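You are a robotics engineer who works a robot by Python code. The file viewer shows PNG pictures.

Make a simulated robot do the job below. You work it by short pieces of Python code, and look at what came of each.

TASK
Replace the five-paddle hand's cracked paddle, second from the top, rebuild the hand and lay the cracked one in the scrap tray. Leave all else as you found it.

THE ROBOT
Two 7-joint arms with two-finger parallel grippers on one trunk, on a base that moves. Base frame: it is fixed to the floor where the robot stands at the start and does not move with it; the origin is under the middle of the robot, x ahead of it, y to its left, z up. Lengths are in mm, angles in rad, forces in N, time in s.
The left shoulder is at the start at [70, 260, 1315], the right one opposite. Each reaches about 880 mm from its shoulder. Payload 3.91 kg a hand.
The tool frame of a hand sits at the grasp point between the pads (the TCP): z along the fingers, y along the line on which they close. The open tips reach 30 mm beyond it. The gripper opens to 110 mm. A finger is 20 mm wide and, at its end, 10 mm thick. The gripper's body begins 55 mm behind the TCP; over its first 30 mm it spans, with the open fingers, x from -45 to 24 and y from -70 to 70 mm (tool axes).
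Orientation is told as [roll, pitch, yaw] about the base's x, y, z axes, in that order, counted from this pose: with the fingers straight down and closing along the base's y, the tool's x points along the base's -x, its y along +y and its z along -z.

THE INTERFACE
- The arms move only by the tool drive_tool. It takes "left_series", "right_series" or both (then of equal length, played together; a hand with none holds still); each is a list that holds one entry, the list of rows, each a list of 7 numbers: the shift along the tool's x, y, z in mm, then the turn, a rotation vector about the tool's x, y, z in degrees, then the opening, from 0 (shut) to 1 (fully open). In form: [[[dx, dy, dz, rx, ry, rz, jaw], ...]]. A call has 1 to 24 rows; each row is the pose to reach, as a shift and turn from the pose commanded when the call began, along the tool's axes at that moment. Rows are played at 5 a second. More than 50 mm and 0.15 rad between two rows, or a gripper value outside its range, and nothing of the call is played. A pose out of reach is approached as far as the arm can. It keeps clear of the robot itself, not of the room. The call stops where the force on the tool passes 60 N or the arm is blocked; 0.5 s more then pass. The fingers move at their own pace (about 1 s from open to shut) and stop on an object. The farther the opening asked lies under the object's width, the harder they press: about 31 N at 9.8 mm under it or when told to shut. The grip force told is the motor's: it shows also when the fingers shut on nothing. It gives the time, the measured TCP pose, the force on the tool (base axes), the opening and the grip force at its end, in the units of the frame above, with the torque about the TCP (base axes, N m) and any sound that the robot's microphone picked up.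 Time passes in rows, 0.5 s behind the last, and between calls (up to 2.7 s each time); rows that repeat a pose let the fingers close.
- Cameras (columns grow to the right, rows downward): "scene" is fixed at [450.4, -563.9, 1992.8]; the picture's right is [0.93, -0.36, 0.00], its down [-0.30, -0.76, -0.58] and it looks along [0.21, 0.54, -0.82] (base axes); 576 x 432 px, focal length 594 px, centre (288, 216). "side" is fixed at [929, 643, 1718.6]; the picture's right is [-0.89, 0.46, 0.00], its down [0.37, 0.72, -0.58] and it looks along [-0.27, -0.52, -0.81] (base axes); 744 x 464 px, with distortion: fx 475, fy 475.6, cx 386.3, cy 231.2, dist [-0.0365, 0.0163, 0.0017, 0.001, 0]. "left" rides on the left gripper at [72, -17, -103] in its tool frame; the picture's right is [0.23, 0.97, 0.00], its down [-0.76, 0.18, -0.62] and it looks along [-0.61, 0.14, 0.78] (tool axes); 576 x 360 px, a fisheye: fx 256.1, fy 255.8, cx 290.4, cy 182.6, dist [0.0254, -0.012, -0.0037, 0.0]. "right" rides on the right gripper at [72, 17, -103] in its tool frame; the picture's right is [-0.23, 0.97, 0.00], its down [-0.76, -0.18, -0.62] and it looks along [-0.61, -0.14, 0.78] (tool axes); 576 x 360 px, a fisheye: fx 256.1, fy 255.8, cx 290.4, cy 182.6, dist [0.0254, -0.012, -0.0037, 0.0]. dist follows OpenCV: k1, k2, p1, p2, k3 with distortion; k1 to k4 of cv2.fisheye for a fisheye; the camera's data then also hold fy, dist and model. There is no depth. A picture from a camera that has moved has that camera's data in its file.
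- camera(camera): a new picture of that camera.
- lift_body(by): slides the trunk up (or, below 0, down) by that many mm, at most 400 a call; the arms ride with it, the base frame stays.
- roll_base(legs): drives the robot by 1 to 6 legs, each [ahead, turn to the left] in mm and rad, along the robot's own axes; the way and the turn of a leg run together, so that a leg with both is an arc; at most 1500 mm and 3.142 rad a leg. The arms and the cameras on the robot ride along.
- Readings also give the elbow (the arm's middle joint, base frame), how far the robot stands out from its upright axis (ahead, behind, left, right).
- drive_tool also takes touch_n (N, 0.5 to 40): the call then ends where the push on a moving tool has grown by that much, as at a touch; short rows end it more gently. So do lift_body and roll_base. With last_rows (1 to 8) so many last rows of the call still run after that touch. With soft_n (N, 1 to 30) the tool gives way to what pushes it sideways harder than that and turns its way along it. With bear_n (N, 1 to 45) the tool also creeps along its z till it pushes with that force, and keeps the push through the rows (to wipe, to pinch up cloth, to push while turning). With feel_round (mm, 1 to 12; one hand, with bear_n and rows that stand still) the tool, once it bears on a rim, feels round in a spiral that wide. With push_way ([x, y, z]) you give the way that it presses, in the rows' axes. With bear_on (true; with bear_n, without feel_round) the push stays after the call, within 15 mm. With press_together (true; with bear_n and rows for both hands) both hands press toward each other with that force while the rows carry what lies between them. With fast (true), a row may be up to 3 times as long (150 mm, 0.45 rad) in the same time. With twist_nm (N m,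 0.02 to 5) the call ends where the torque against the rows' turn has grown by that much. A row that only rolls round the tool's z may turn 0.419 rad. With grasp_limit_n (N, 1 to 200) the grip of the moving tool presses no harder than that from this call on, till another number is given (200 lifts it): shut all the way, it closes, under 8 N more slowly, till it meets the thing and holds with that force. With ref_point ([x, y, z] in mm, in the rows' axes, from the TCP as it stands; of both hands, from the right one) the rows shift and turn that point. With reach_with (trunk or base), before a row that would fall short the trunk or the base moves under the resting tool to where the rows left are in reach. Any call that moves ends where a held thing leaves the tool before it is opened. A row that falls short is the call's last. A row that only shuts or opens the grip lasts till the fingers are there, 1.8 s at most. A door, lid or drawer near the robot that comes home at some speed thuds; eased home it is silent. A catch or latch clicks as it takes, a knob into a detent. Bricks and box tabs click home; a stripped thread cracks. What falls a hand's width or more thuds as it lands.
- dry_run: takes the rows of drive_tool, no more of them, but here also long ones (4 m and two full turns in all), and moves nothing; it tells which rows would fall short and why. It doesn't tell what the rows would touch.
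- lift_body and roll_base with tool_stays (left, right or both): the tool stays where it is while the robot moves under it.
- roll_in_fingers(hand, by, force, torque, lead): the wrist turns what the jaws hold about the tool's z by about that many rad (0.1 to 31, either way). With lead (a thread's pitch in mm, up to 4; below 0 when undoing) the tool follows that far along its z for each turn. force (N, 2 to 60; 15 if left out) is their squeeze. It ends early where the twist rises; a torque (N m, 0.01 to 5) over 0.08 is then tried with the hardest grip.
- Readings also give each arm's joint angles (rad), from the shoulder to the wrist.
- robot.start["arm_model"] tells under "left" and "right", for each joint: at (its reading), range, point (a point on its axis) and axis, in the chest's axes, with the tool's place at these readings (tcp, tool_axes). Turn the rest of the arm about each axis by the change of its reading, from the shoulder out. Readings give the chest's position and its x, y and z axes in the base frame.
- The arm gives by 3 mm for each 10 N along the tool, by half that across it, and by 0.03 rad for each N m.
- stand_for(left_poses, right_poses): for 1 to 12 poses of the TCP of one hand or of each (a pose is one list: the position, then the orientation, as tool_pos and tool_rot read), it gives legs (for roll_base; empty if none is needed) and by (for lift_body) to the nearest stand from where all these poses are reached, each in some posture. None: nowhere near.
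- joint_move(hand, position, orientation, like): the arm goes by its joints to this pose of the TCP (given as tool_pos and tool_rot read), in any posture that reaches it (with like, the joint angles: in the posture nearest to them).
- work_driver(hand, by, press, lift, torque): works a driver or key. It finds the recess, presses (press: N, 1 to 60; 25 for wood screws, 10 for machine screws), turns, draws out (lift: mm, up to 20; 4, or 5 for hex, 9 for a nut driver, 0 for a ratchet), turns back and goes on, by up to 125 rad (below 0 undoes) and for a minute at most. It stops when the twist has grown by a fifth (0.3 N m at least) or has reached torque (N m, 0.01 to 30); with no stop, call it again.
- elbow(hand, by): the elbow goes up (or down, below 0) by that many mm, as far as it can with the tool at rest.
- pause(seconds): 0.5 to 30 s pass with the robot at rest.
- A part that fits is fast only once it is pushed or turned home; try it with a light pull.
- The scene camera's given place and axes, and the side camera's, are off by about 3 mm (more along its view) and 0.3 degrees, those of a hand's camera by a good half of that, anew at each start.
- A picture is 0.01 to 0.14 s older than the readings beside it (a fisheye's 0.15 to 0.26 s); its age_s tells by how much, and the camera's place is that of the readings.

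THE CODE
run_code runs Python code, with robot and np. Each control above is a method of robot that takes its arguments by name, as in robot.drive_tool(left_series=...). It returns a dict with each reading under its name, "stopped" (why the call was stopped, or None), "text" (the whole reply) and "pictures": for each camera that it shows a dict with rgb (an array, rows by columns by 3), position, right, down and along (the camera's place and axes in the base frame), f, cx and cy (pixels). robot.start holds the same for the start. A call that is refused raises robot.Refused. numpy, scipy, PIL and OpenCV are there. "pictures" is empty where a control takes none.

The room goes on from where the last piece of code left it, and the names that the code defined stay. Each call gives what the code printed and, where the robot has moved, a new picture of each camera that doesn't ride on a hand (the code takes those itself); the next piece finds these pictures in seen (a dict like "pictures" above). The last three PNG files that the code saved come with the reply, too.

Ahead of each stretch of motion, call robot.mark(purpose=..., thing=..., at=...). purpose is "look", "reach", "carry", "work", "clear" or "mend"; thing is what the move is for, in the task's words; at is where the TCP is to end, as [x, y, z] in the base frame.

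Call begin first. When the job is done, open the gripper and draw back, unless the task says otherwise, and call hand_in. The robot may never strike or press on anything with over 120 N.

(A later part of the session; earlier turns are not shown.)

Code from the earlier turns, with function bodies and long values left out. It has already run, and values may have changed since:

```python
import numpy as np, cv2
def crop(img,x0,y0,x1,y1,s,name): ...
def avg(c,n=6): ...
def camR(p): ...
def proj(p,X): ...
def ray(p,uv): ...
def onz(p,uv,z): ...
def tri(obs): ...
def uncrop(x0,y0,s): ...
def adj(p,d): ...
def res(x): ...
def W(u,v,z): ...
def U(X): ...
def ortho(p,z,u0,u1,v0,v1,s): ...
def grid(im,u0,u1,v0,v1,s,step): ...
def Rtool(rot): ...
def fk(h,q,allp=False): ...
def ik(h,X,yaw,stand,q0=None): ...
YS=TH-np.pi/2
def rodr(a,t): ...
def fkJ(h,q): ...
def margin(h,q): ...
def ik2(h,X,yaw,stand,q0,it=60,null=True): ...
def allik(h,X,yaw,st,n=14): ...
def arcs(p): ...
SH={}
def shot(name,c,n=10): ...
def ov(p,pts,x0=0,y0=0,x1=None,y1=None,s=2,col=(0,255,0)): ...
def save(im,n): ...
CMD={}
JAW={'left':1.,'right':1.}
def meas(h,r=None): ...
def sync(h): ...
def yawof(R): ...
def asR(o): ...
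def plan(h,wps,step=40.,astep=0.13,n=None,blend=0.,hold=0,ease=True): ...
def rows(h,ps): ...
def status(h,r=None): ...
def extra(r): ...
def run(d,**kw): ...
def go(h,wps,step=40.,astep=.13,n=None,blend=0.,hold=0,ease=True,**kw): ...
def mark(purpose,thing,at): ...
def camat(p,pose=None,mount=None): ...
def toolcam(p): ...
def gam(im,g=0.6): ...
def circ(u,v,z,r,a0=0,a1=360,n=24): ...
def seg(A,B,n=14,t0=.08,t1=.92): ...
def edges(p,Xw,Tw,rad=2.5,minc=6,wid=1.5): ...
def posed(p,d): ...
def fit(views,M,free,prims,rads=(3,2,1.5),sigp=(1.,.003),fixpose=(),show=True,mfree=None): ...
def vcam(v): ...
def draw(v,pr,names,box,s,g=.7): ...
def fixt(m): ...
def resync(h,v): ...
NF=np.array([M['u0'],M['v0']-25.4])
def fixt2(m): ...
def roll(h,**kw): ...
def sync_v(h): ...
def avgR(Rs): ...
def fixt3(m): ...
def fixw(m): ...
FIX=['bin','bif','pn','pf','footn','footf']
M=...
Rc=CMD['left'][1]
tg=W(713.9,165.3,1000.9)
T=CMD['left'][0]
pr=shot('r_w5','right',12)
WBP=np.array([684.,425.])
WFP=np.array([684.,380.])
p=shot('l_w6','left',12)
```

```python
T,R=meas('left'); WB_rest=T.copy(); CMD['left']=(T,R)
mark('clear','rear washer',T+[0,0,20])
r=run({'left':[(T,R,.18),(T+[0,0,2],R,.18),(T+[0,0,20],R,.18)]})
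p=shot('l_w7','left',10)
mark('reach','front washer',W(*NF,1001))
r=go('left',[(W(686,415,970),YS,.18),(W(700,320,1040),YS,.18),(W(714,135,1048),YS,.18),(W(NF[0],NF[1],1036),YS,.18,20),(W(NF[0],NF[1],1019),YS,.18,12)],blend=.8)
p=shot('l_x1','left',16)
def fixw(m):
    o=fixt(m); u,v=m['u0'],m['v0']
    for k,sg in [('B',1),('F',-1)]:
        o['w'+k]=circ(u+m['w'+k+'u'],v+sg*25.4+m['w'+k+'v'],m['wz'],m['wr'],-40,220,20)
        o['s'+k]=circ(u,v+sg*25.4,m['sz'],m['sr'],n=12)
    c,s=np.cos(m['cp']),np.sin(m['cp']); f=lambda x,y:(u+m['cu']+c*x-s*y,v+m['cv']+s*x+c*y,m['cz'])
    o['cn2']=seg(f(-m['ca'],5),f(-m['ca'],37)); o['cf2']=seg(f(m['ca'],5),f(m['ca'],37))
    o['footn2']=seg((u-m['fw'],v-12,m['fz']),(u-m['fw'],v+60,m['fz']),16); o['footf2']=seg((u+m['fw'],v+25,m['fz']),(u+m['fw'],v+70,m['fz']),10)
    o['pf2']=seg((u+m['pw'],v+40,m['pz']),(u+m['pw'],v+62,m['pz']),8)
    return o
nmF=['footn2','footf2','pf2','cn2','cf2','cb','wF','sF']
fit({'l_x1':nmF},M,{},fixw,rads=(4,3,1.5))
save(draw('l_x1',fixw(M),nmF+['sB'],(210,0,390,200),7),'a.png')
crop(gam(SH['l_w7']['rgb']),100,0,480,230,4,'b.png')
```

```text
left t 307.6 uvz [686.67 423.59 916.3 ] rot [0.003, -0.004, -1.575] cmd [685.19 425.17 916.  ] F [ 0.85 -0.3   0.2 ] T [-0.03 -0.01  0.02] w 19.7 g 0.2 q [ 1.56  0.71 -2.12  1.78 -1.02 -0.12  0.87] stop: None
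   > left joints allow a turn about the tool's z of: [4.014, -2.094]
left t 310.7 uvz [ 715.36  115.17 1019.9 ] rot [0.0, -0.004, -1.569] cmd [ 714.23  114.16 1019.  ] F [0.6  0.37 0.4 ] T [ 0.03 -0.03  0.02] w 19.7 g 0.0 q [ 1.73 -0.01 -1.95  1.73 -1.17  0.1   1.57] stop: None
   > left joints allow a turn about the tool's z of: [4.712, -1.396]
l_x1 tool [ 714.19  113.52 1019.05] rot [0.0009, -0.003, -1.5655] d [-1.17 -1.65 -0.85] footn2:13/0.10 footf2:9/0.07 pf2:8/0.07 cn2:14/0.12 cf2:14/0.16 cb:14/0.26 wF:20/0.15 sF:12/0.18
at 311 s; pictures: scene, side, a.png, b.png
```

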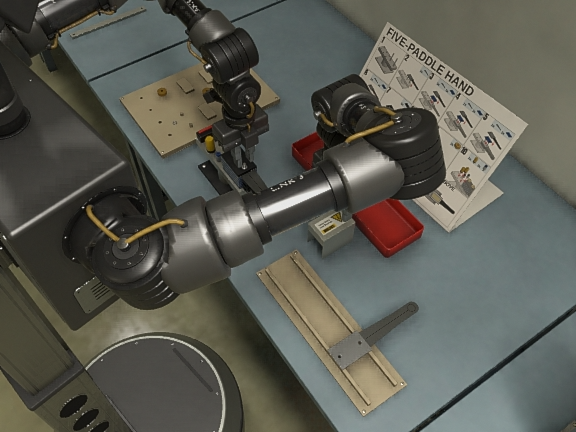

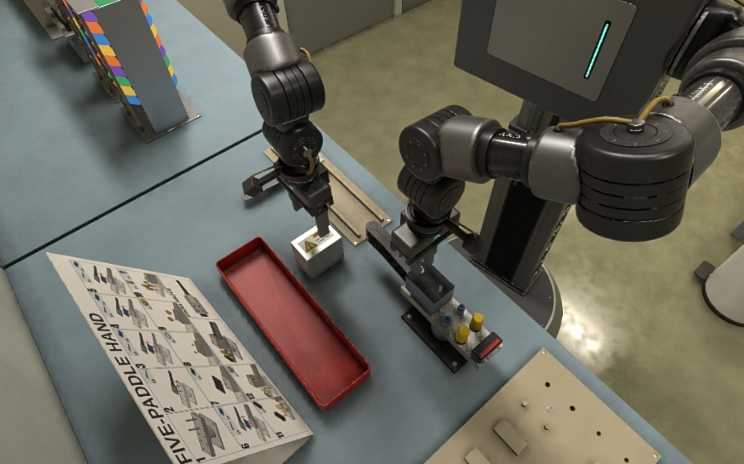

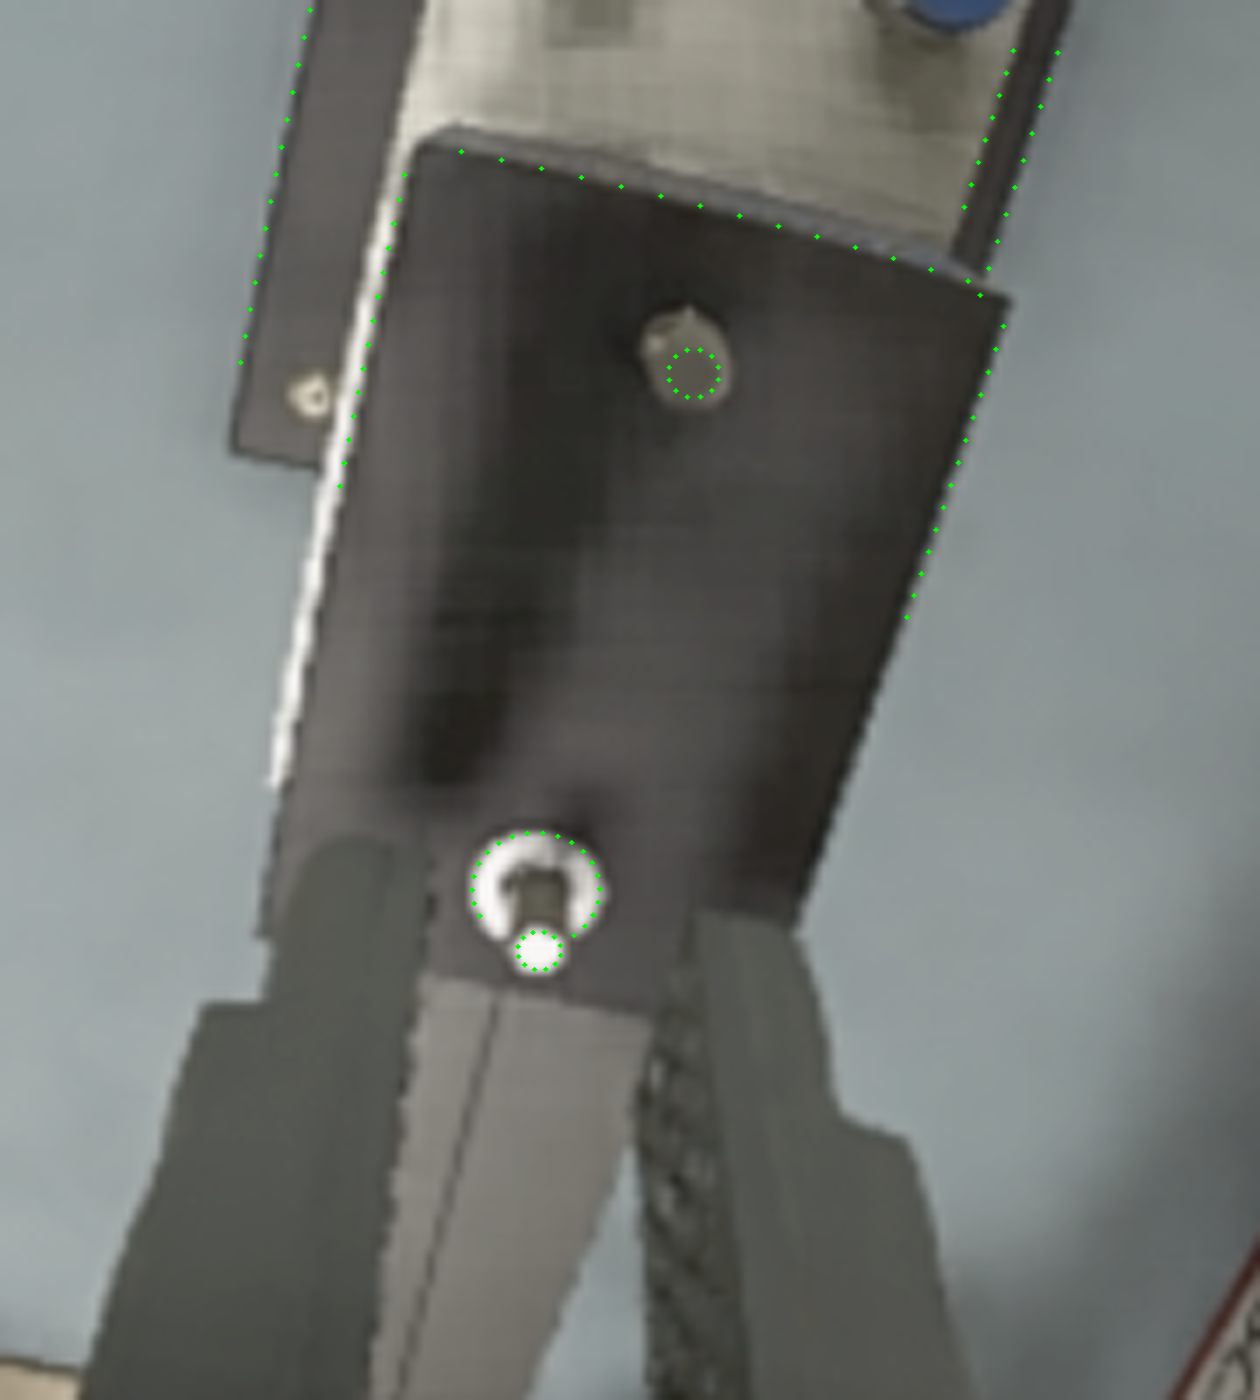

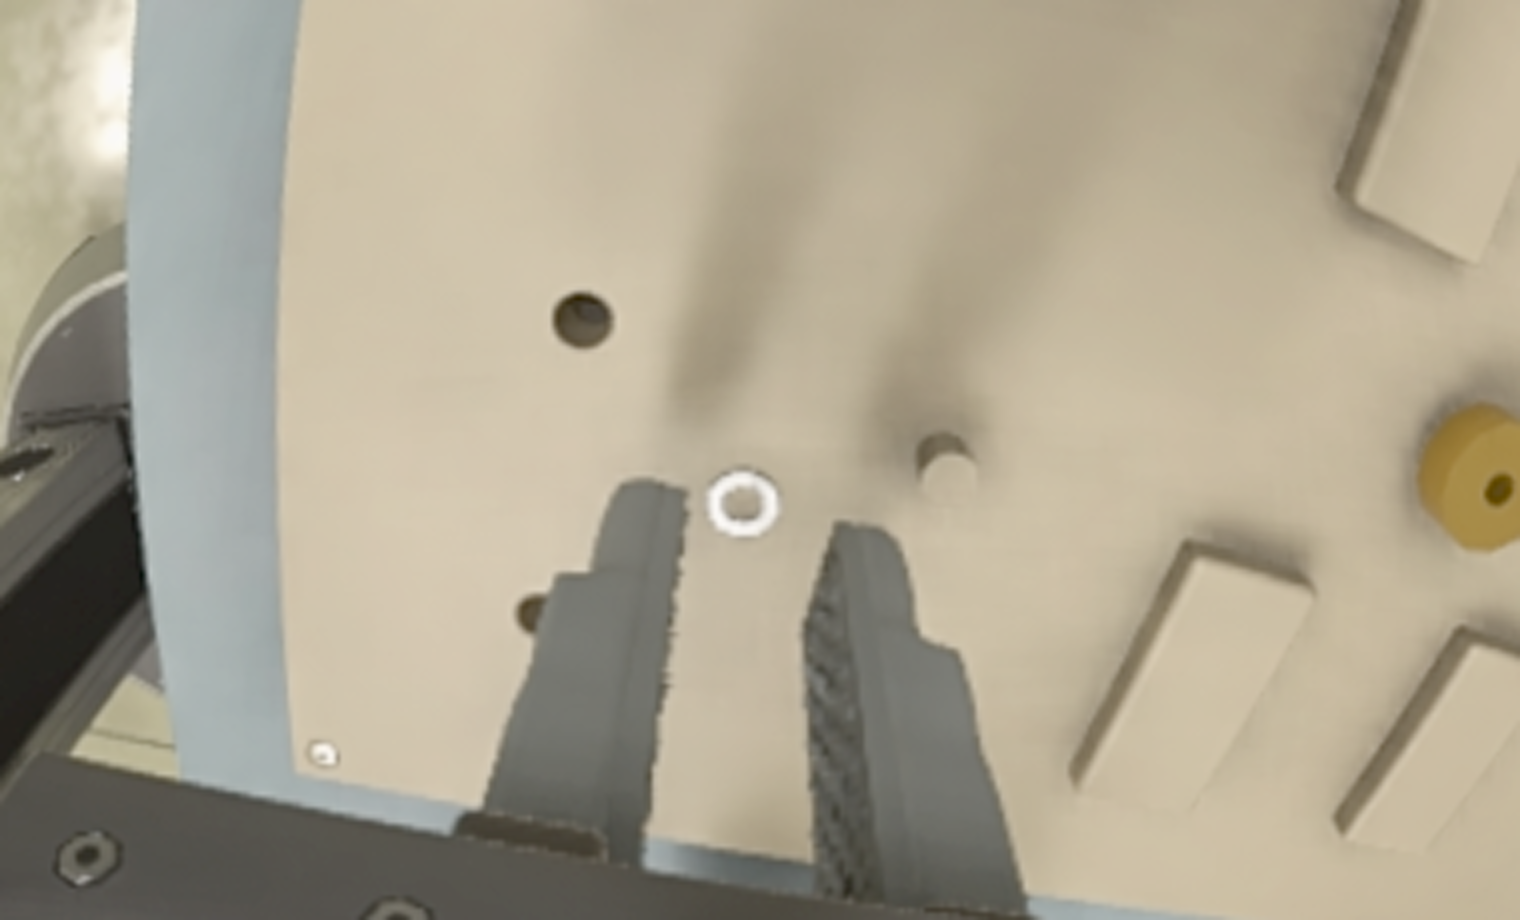

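```python
resync('left','l_x1')
ps=plan('left',[(W(714.1,114.1,1005),YS,.18,4),(W(714.1,114.1,997),YS,.18,1.6)],ease=False)
r=run({'left':ps},touch_n=2.0)
p=shot('l_x2','left',16)
fit({'l_x2':nmF},M,{},fixw,rads=(4,3,1.5))
save(draw('l_x2',fixw(M),nmF+['sB'],(210,0,390,200),7),'a.png')
```

```text
left t 312.9 uvz [ 715.81  114.45 1001.3 ] rot [0.0, -0.004, -1.569] cmd [714.1 114.1 997. ] F [-0.55 -0.59  1.2 ] T [-0.01  0.02 -0.05] w 19.7 g 0.0 q [ 1.69 -0.02 -1.97  1.71 -1.16  0.07  1.55] stop: stopped in row 8 (left hand): the force on the tool changed by as much as was asked; the commanded pose now lies on the row's line, as far along as the tool got
   > left joints allow a turn about the tool's z of: [4.712, -1.396]
   > stopped in row 8 (left hand): the force on the tool changed by as much as was asked; the commanded pose now lies on the row's line, as far along as the tool got
l_x2 tool [ 714.72  113.68 1000.67] rot [0.0019, -0.0005, -1.5652] d [-1.09 -0.78 -0.63] footn2:13/0.11 footf2:9/0.06 pf2:8/0.13 cn2:14/0.21 cf2:14/0.16 cb:14/0.19 wF:20/0.13 sF:12/0.38
at 313 s; pictures: scene, side, a.png
```

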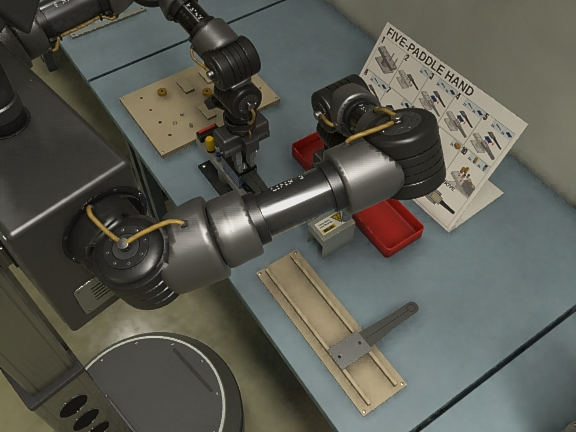

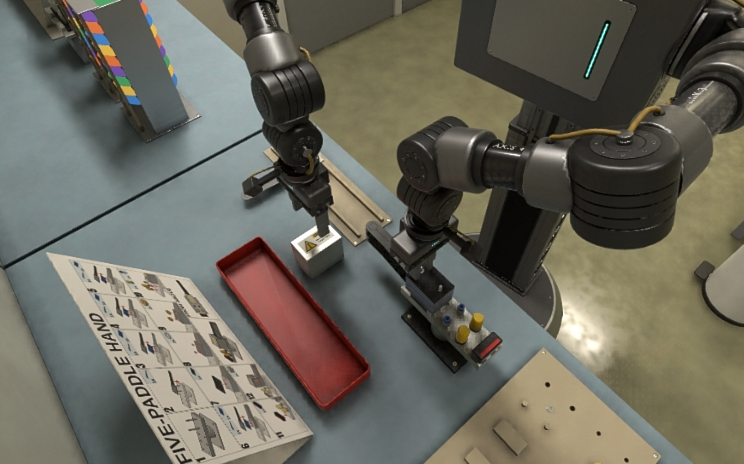

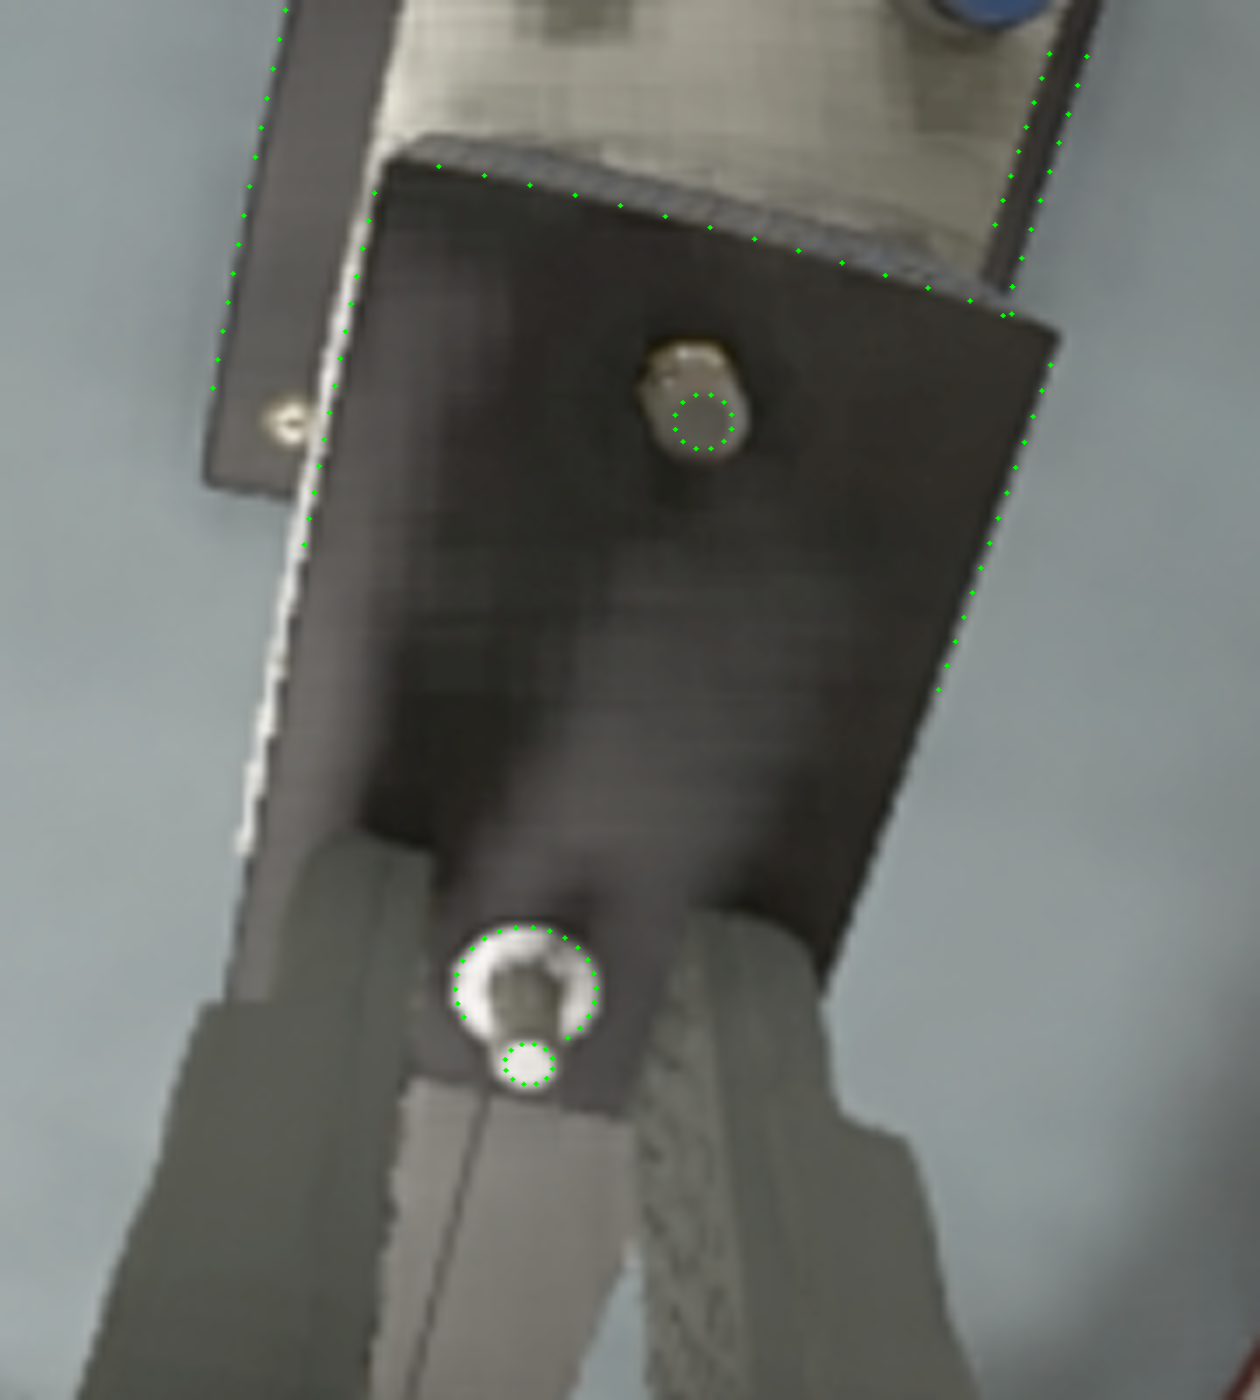

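```python
resync('left','l_x2'); Rc=CMD['left'][1]; tg=W(714.2,113.8,1000.7)
r=run({'left':[(tg,Rc,.15),(tg,Rc,.08),(tg,Rc,.08)]})
if 9.5<r['left_grip_width']<12.5:
    mark('carry','front washer',W(*WFP,896))
    r=go('left',[(tg+[0,0,22],Rc,.08)],step=4)
p=shot('l_x3','left',12)
crop(gam(p['rgb']),250,100,330,190,10,'a.png')
```

```text
left t 313.6 uvz [ 714.3   115.01 1001.7 ] rot [0.0, -0.004, -1.569] cmd [ 714.2  113.8 1000.7] F [-1.33 -0.41  1.5 ] T [-0.01 -0.04  0.  ] w 10.4 g 15.8 q [ 1.69 -0.02 -1.97  1.71 -1.16  0.07  1.55] stop: None
   > left_mean force: [0.22, -0.1, 1.13]
   > right_mean force: [-0.11, 0.23, 0.32]
   > left joints allow a turn about the tool's z of: [4.712, -1.396]
left t 314.8 uvz [ 715.35  114.25 1007.3 ] rot [0.002, -0.004, -1.569] cmd [ 714.2  113.8 1022.7] F [-0.08 -0.8  -0.6 ] T [0.03 0.   0.02] w 8.7 g 0.0 q [ 1.7  -0.01 -1.96  1.71 -1.17  0.07  1.55] stop: stopped in row 4 (left hand): the held thing left the tool; the commanded pose is now the measured one
   > left joints allow a turn about the tool's z of: [4.712, -1.396]
   > stopped in row 4 (left hand): the held thing left the tool; the commanded pose is now the measured one
at 315 s; pictures: scene, side, a.png
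```

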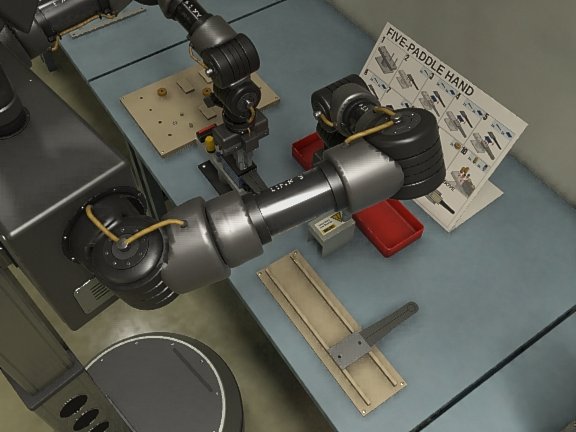

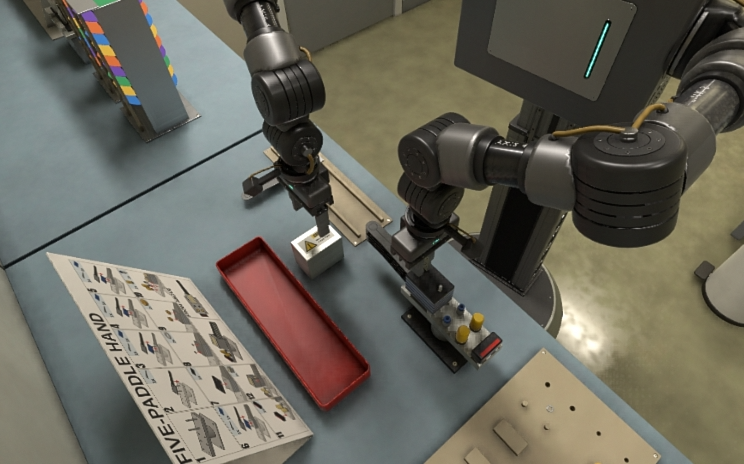

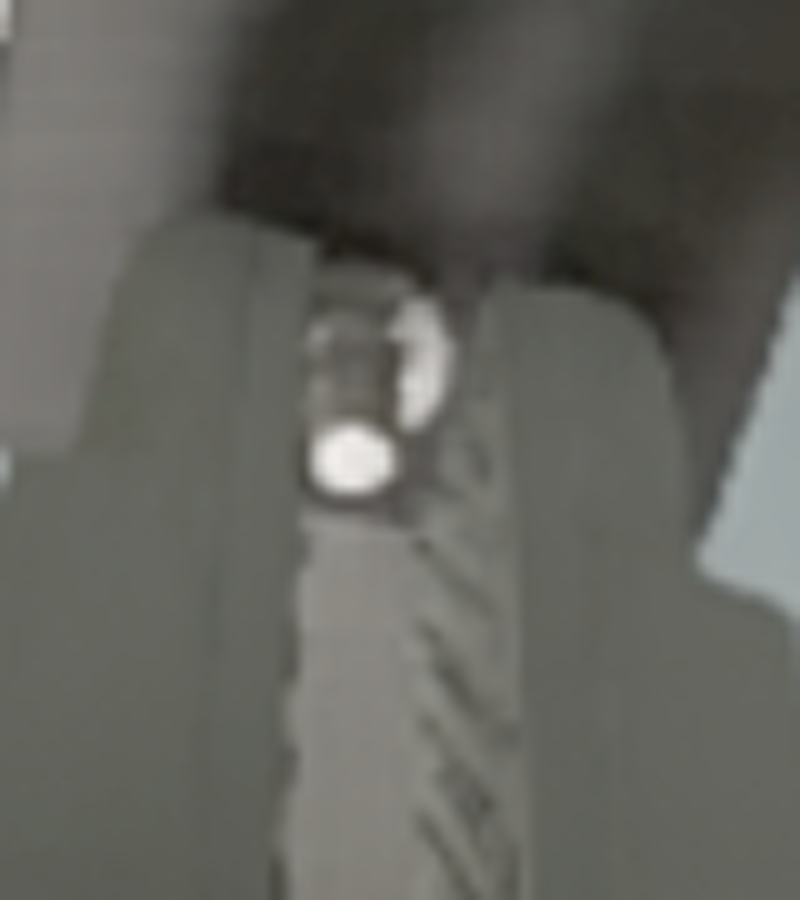

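```python
fit({'l_x3':['footn2','footf2','pf2','cn2','cf2','cb','sF']},M,{},fixw,rads=(4,3,1.5))
CMD['left']=(SH['l_x3']['pose'][0].copy(),meas('left')[1]); T,Rc=CMD['left']; JAW['left']=.16
mark('mend','front washer',W(*NF,1001))
ps=[(T,Rc,.16)]+plan('left',[(W(714.2,114.1,1004),YS,.16,2),(W(714.2,114.1,997),YS,.16,1.4)],ease=False)
r=run({'left':ps},touch_n=2.5)
p=shot('l_x4','left',16)
m=fit({'l_x4':nmF},M,dict(wFu=.5,wFv=.5),fixw,rads=(4,3,1.5))
save(draw('l_x4',fixw(m),nmF+['sB'],(210,0,390,200),7),'a.png')
```

```text
l_x3 tool [ 714.69  113.78 1007.56] rot [0.0035, -0.0025, -1.5646] d [-0.66 -0.48  0.26] footn2:13/0.11 footf2:9/0.06 pf2:8/0.14 cn2:14/0.14 cf2:14/0.09 cb:14/0.16 sF:12/0.46
left t 316.8 uvz [ 716.04  115.02 1001.3 ] rot [0.002, -0.003, -1.571] cmd [714.2 114.1 997. ] F [-0.23  0.77  0.8 ] T [ 0.01 -0.   -0.02] w 17.8 g 0.1 q [ 1.69 -0.02 -1.96  1.71 -1.16  0.07  1.55] stop: stopped in row 7 (left hand): the force on the tool changed by as much as was asked; the commanded pose now lies on the row's line, as far along as the tool got
   > left joints allow a turn about the tool's z of: [4.712, -1.396]
   > stopped in row 7 (left hand): the force on the tool changed by as much as was asked; the commanded pose now lies on the row's line, as far along as the tool got
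l_x4 tool [ 714.4   114.27 1000.7 ] rot [0.0023, -0.0011, -1.5656] d [-1.65 -0.75 -0.6 ] footn2:13/0.10 footf2:9/0.06 pf2:8/0.13 cn2:14/0.20 cf2:14/0.11 cb:14/0.12 wF:20/0.14 sF:12/0.42
{'wFu': -0.507, 'wFv': -0.257}
at 317 s; pictures: scene, side, a.png
```

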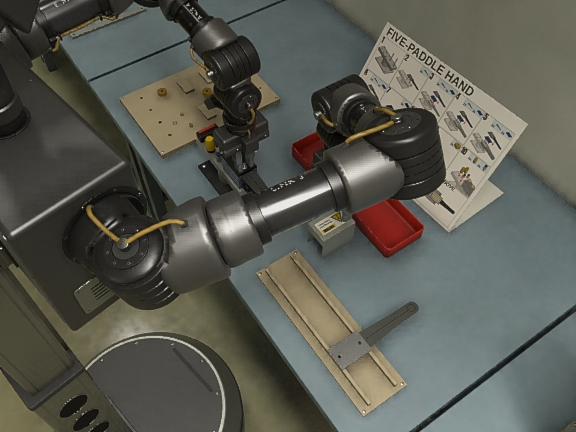

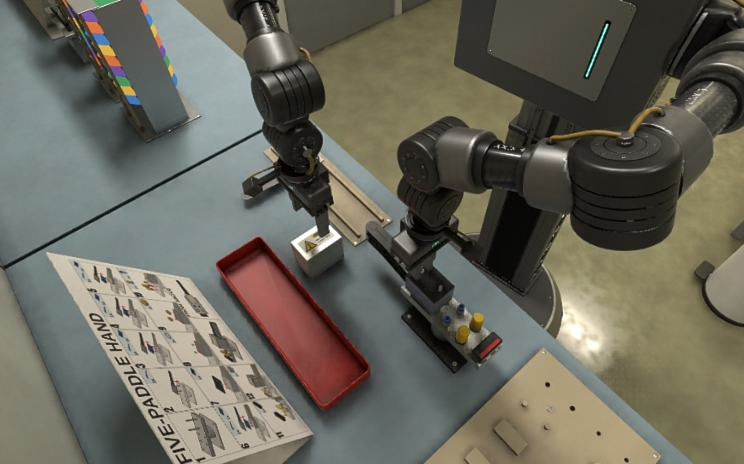

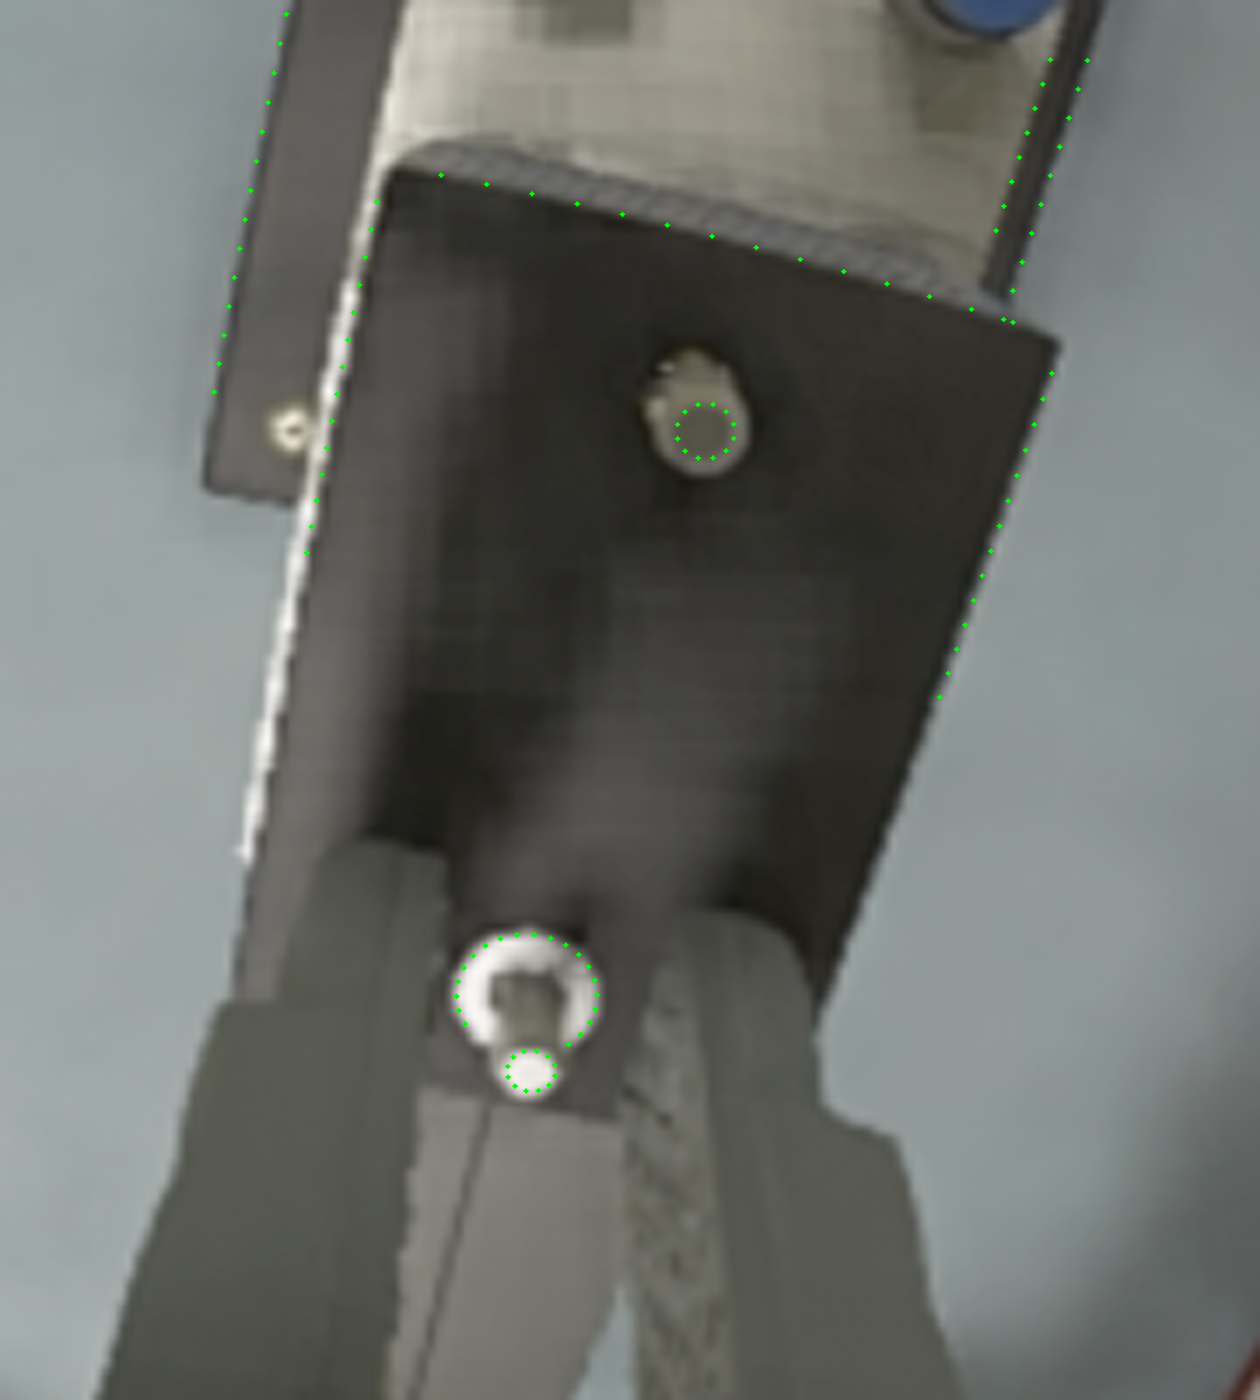

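```python
resync('left','l_x4'); T,Rc=CMD['left']; tg=T+[0,0,-.3]
r=run({'left':[(tg,Rc,.07)]*3},grasp_limit_n=6)
p=shot('l_x5','left',16)
m=fit({'l_x5':['footn2','footf2','pf2','cn2','cf2','cb','sF']},M,{},fixw,rads=(4,3,1.5))
crop(gam(p['rgb']),250,100,330,190,10,'a.png')
```

```text
left t 318.0 uvz [ 714.59  114.53 1001.5 ] rot [0.0, -0.003, -1.569] cmd [ 714.4   114.27 1000.4 ] F [0.62 0.88 0.1 ] T [0.   0.01 0.  ] w 10.5 g 11.0 q [ 1.69 -0.02 -1.96  1.71 -1.17  0.06  1.55] stop: None
   > left_mean force: [0.95, -0.22, 0.77]
   > right_mean force: [-0.53, 0.0, 0.05]
   > left joints allow a turn about the tool's z of: [4.712, -1.396]
l_x5 tool [ 713.73  113.69 1000.73] rot [0.0024, -0.0018, -1.5649] d [-0.86 -0.84 -0.77] footn2:13/0.11 footf2:9/0.07 pf2:8/0.13 cn2:14/0.18 cf2:14/0.08 cb:14/0.10 sF:12/0.35
at 318 s; pictures: scene, side, a.png
```

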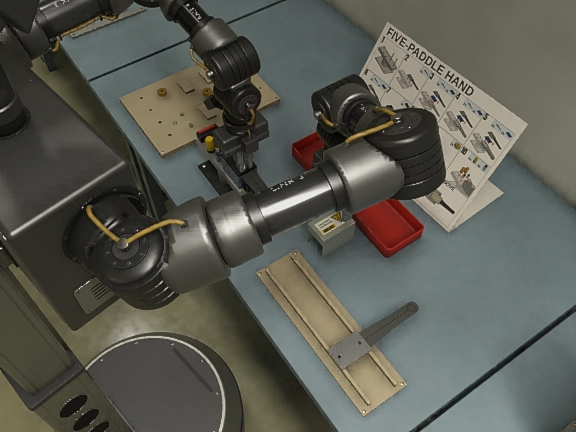

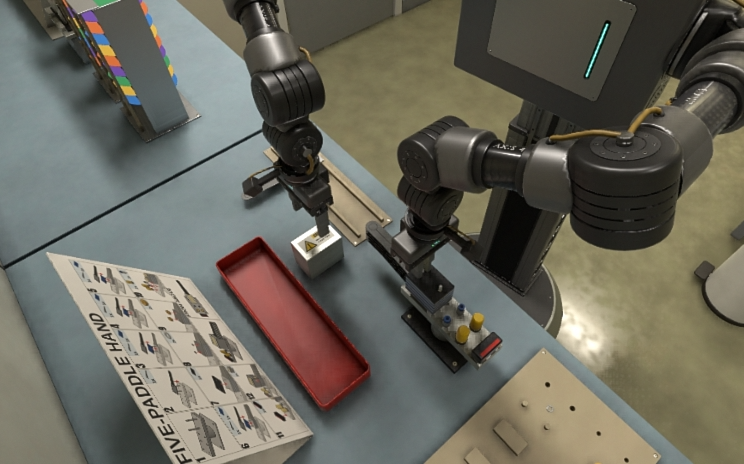

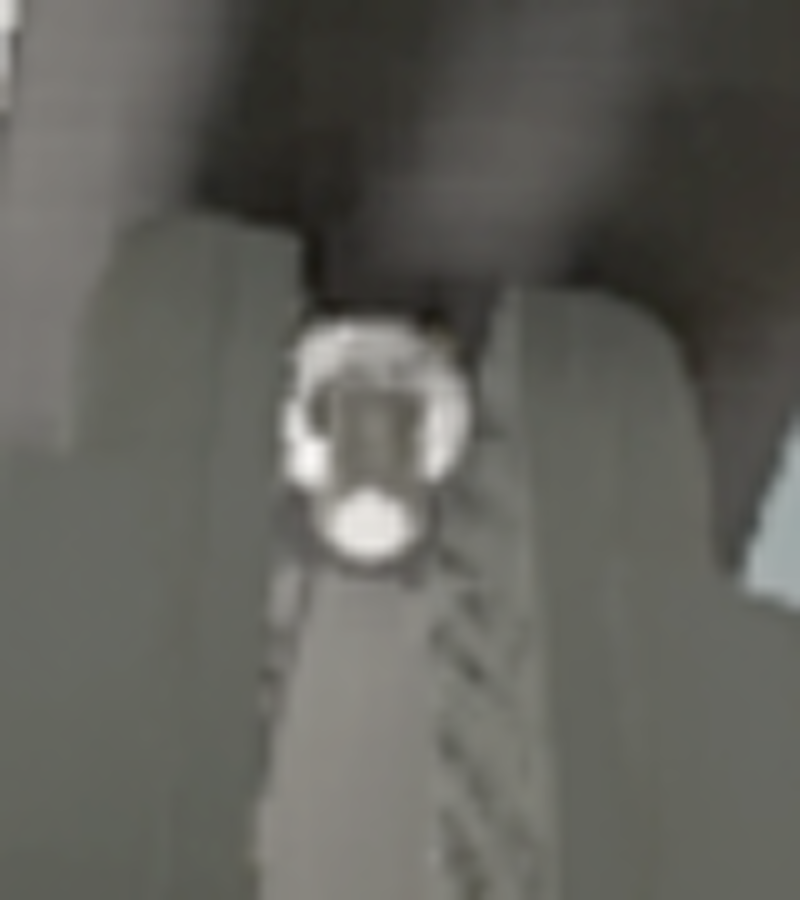

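```python
mark('carry','front washer',W(*WFP,896))
T,Rc=CMD['left']
ps=[(T+[0,0,z],Rc,.07) for z in [.7,1.6,3,5,8,12,16,20,22]]
r=run({'left':ps})
p=shot('l_x6','left',12)
m=fit({'l_x6':['footn2','footf2','pf2','cn2','cf2','cb']},M,{},fixw,rads=(4,3,1.5))
crop(gam(p['rgb']),250,100,330,190,10,'a.png')
```

```text
left t 320.1 uvz [ 714.9   115.39 1024.  ] rot [0.0, -0.003, -1.569] cmd [ 714.4   114.27 1022.4 ] F [-0.42 -1.34  0.2 ] T [-0.04 -0.01 -0.03] w 10.5 g 11.0 q [ 1.73 -0.01 -1.93  1.73 -1.19  0.1   1.56] stop: None
   > left joints allow a turn about the tool's z of: [4.712, -1.396]
l_x6 tool [ 713.91  114.99 1021.33] rot [0.0026, -0.0042, -1.5649] d [-0.99 -0.39 -2.67] footn2:14/0.12 footf2:10/0.08 pf2:8/0.07 cn2:14/0.10 cf2:14/0.12 cb:14/0.18
at 320 s; pictures: scene, side, a.png
```

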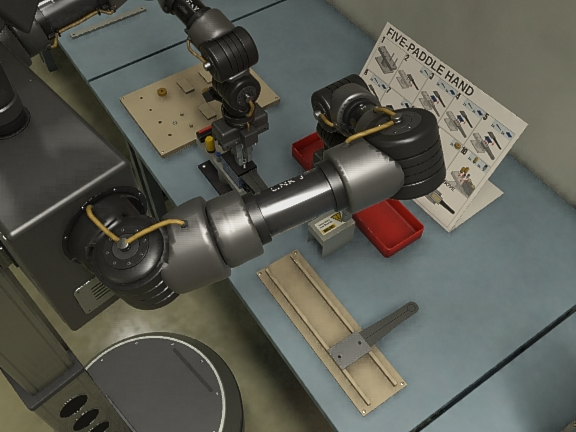

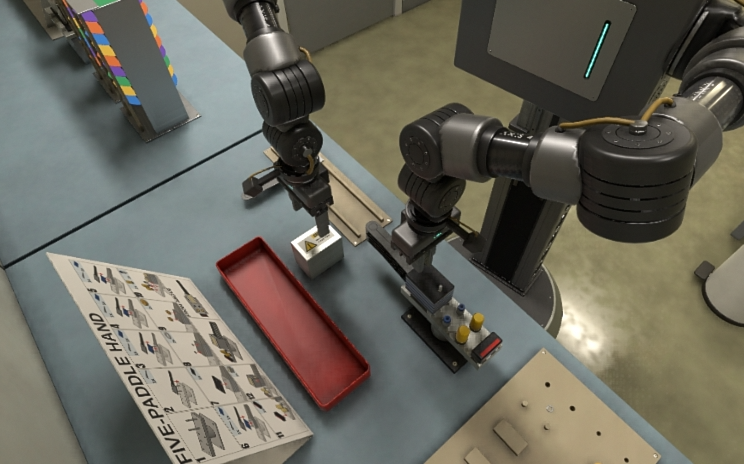

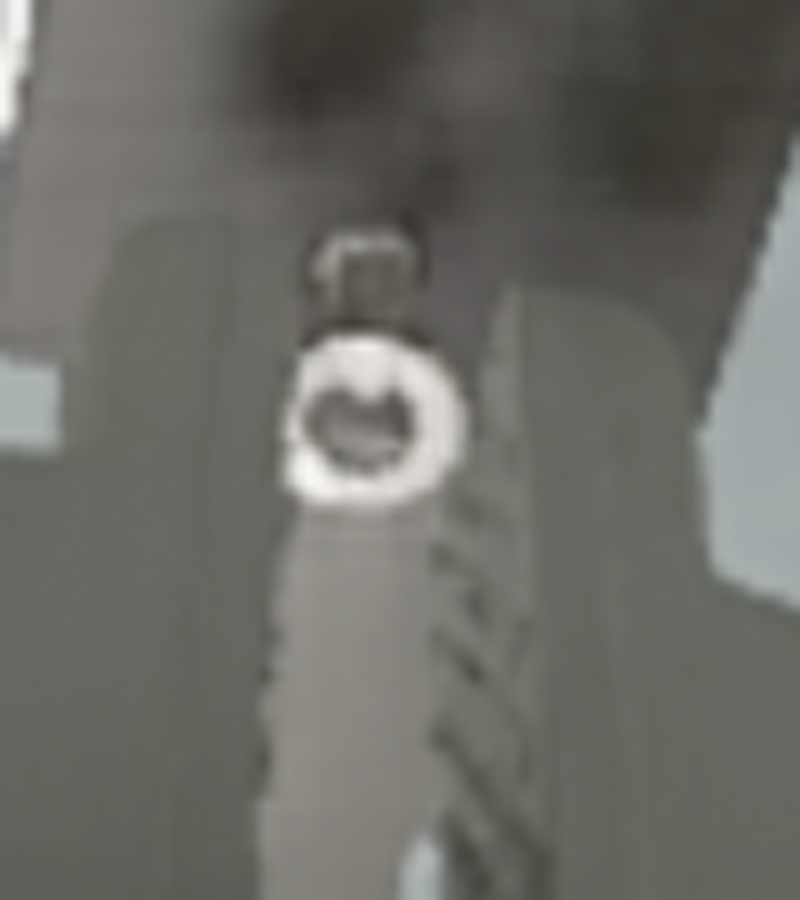

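```python
r=go('left',[(W(714,125,1042),YS,.07,20),(W(700,310,1035),YS,.07),(W(686,374,970),YS,.07),(W(*WFP,935),YS,.07,30),(W(*WFP,906),YS,.07,18)],blend=.8)
r=go('left',[(W(*WFP,890),YS,.07)],step=2.5,ease=False,touch_n=2.)
p=shot('l_x7','left',12)
crop(gam(p['rgb']),100,0,480,230,3,'a.png')
ok=r['stopped'] is not None and 'force' in r['stopped'] and r['left_grip_width']>9.5
if ok:
    T,R=meas('left'); WF_rest=T.copy(); CMD['left']=(T,R)
    mark('clear','front washer',T+[0,0,20])
    r=run({'left':[(T,R,.18),(T+[0,0,2],R,.18),(T+[0,0,20],R,.18)]},grasp_limit_n=200)
    p=shot('l_x8','left',10)
    crop(gam(p['rgb']),100,0,480,230,3,'b.png')
    C=np.array([M['u0'],M['v0']])
    mark('reach','clamp plate',W(*C,996))
    r=go('left',[(W(686,376,970),YS,.3),(W(700,310,1040),YS,.5),(W(714,160,1045),YS,.55),(W(*C,1030),YS,.55,20),(W(*C,1010),YS,.55,12)],blend=.8)
    p=shot('l_c1','left',16)
    nmC=['bin','bif','footn2','footf2','pf2','cn2','cf2','cb','sF']
    m=fit({'l_c1':nmC},M,dict(cu=.5,cv=.5,cp=.01),fixw,rads=(4,3,1.5))
    save(draw('l_c1',fixw(m),nmC+['sB'],(200,0,400,200),7),'c.png')
```

```text
left t 322.9 uvz [683.48 380.9  906.3 ] rot [0.0, -0.003, -1.569] cmd [684. 380. 906.] F [1.36 0.09 0.1 ] T [ 0.01 -0.    0.02] w 10.5 g 10.9 q [ 1.52  0.61 -2.13  1.79 -1.   -0.16  0.98] stop: None
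   > left joints allow a turn about the tool's z of: [4.014, -2.094]
left t 324.8 uvz [685.05 382.38 895.8 ] rot [0.0, -0.003, -1.569] cmd [684. 380. 890.] F [ 0.01  0.92 -0.2 ] T [0.04 0.   0.  ] w 10.6 g 10.9 q [ 1.5   0.6  -2.14  1.77 -0.98 -0.17  0.97] stop: stopped in row 7 (left hand): the force on the tool changed by as much as was asked; the commanded pose now lies on the row's line, as far along as the tool got
   > left joints allow a turn about the tool's z of: [4.014, -2.094]
   > stopped in row 7 (left hand): the force on the tool changed by as much as was asked; the commanded pose now lies on the row's line, as far along as the tool got
left t 326.2 uvz [684.52 380.96 915.8 ] rot [0.0, -0.003, -1.569] cmd [685.05 382.38 915.8 ] F [ 0.07 -0.12  0.1 ] T [ 0.04 -0.03  0.02] w 19.4 g 0.1 q [ 1.54  0.61 -2.12  1.81 -1.02 -0.16  0.99] stop: None
   > left joints allow a turn about the tool's z of: [4.014, -2.094]
left t 329.0 uvz [ 713.57  136.95 1009.  ] rot [-0.002, 0.003, -1.573] cmd [ 714.23  139.56 1010.  ] F [-0.25  0.26  0.7 ] T [-0.01 -0.02 -0.01] w 60.3 g 0.2 q [ 1.67  0.04 -1.94  1.74 -1.2   0.04  1.52] stop: None
   > left joints allow a turn about the tool's z of: [4.712, -1.571]
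l_c1 tool [ 712.2   136.33 1009.29] rot [-0.0021, 0.004, -1.5693] d [-1.37 -0.63  0.29] bin:20/0.20 bif:20/0.20 footn2:16/0.12 footf2:10/0.11 pf2:8/0.08 cn2:14/0.14 cf2:14/0.08 cb:14/0.08 sF:12/0.09
{'cu': 0.186, 'cv': 1.36, 'cp': -0.002}
at 329 s; pictures: scene, side, a.png, b.png, c.png
```

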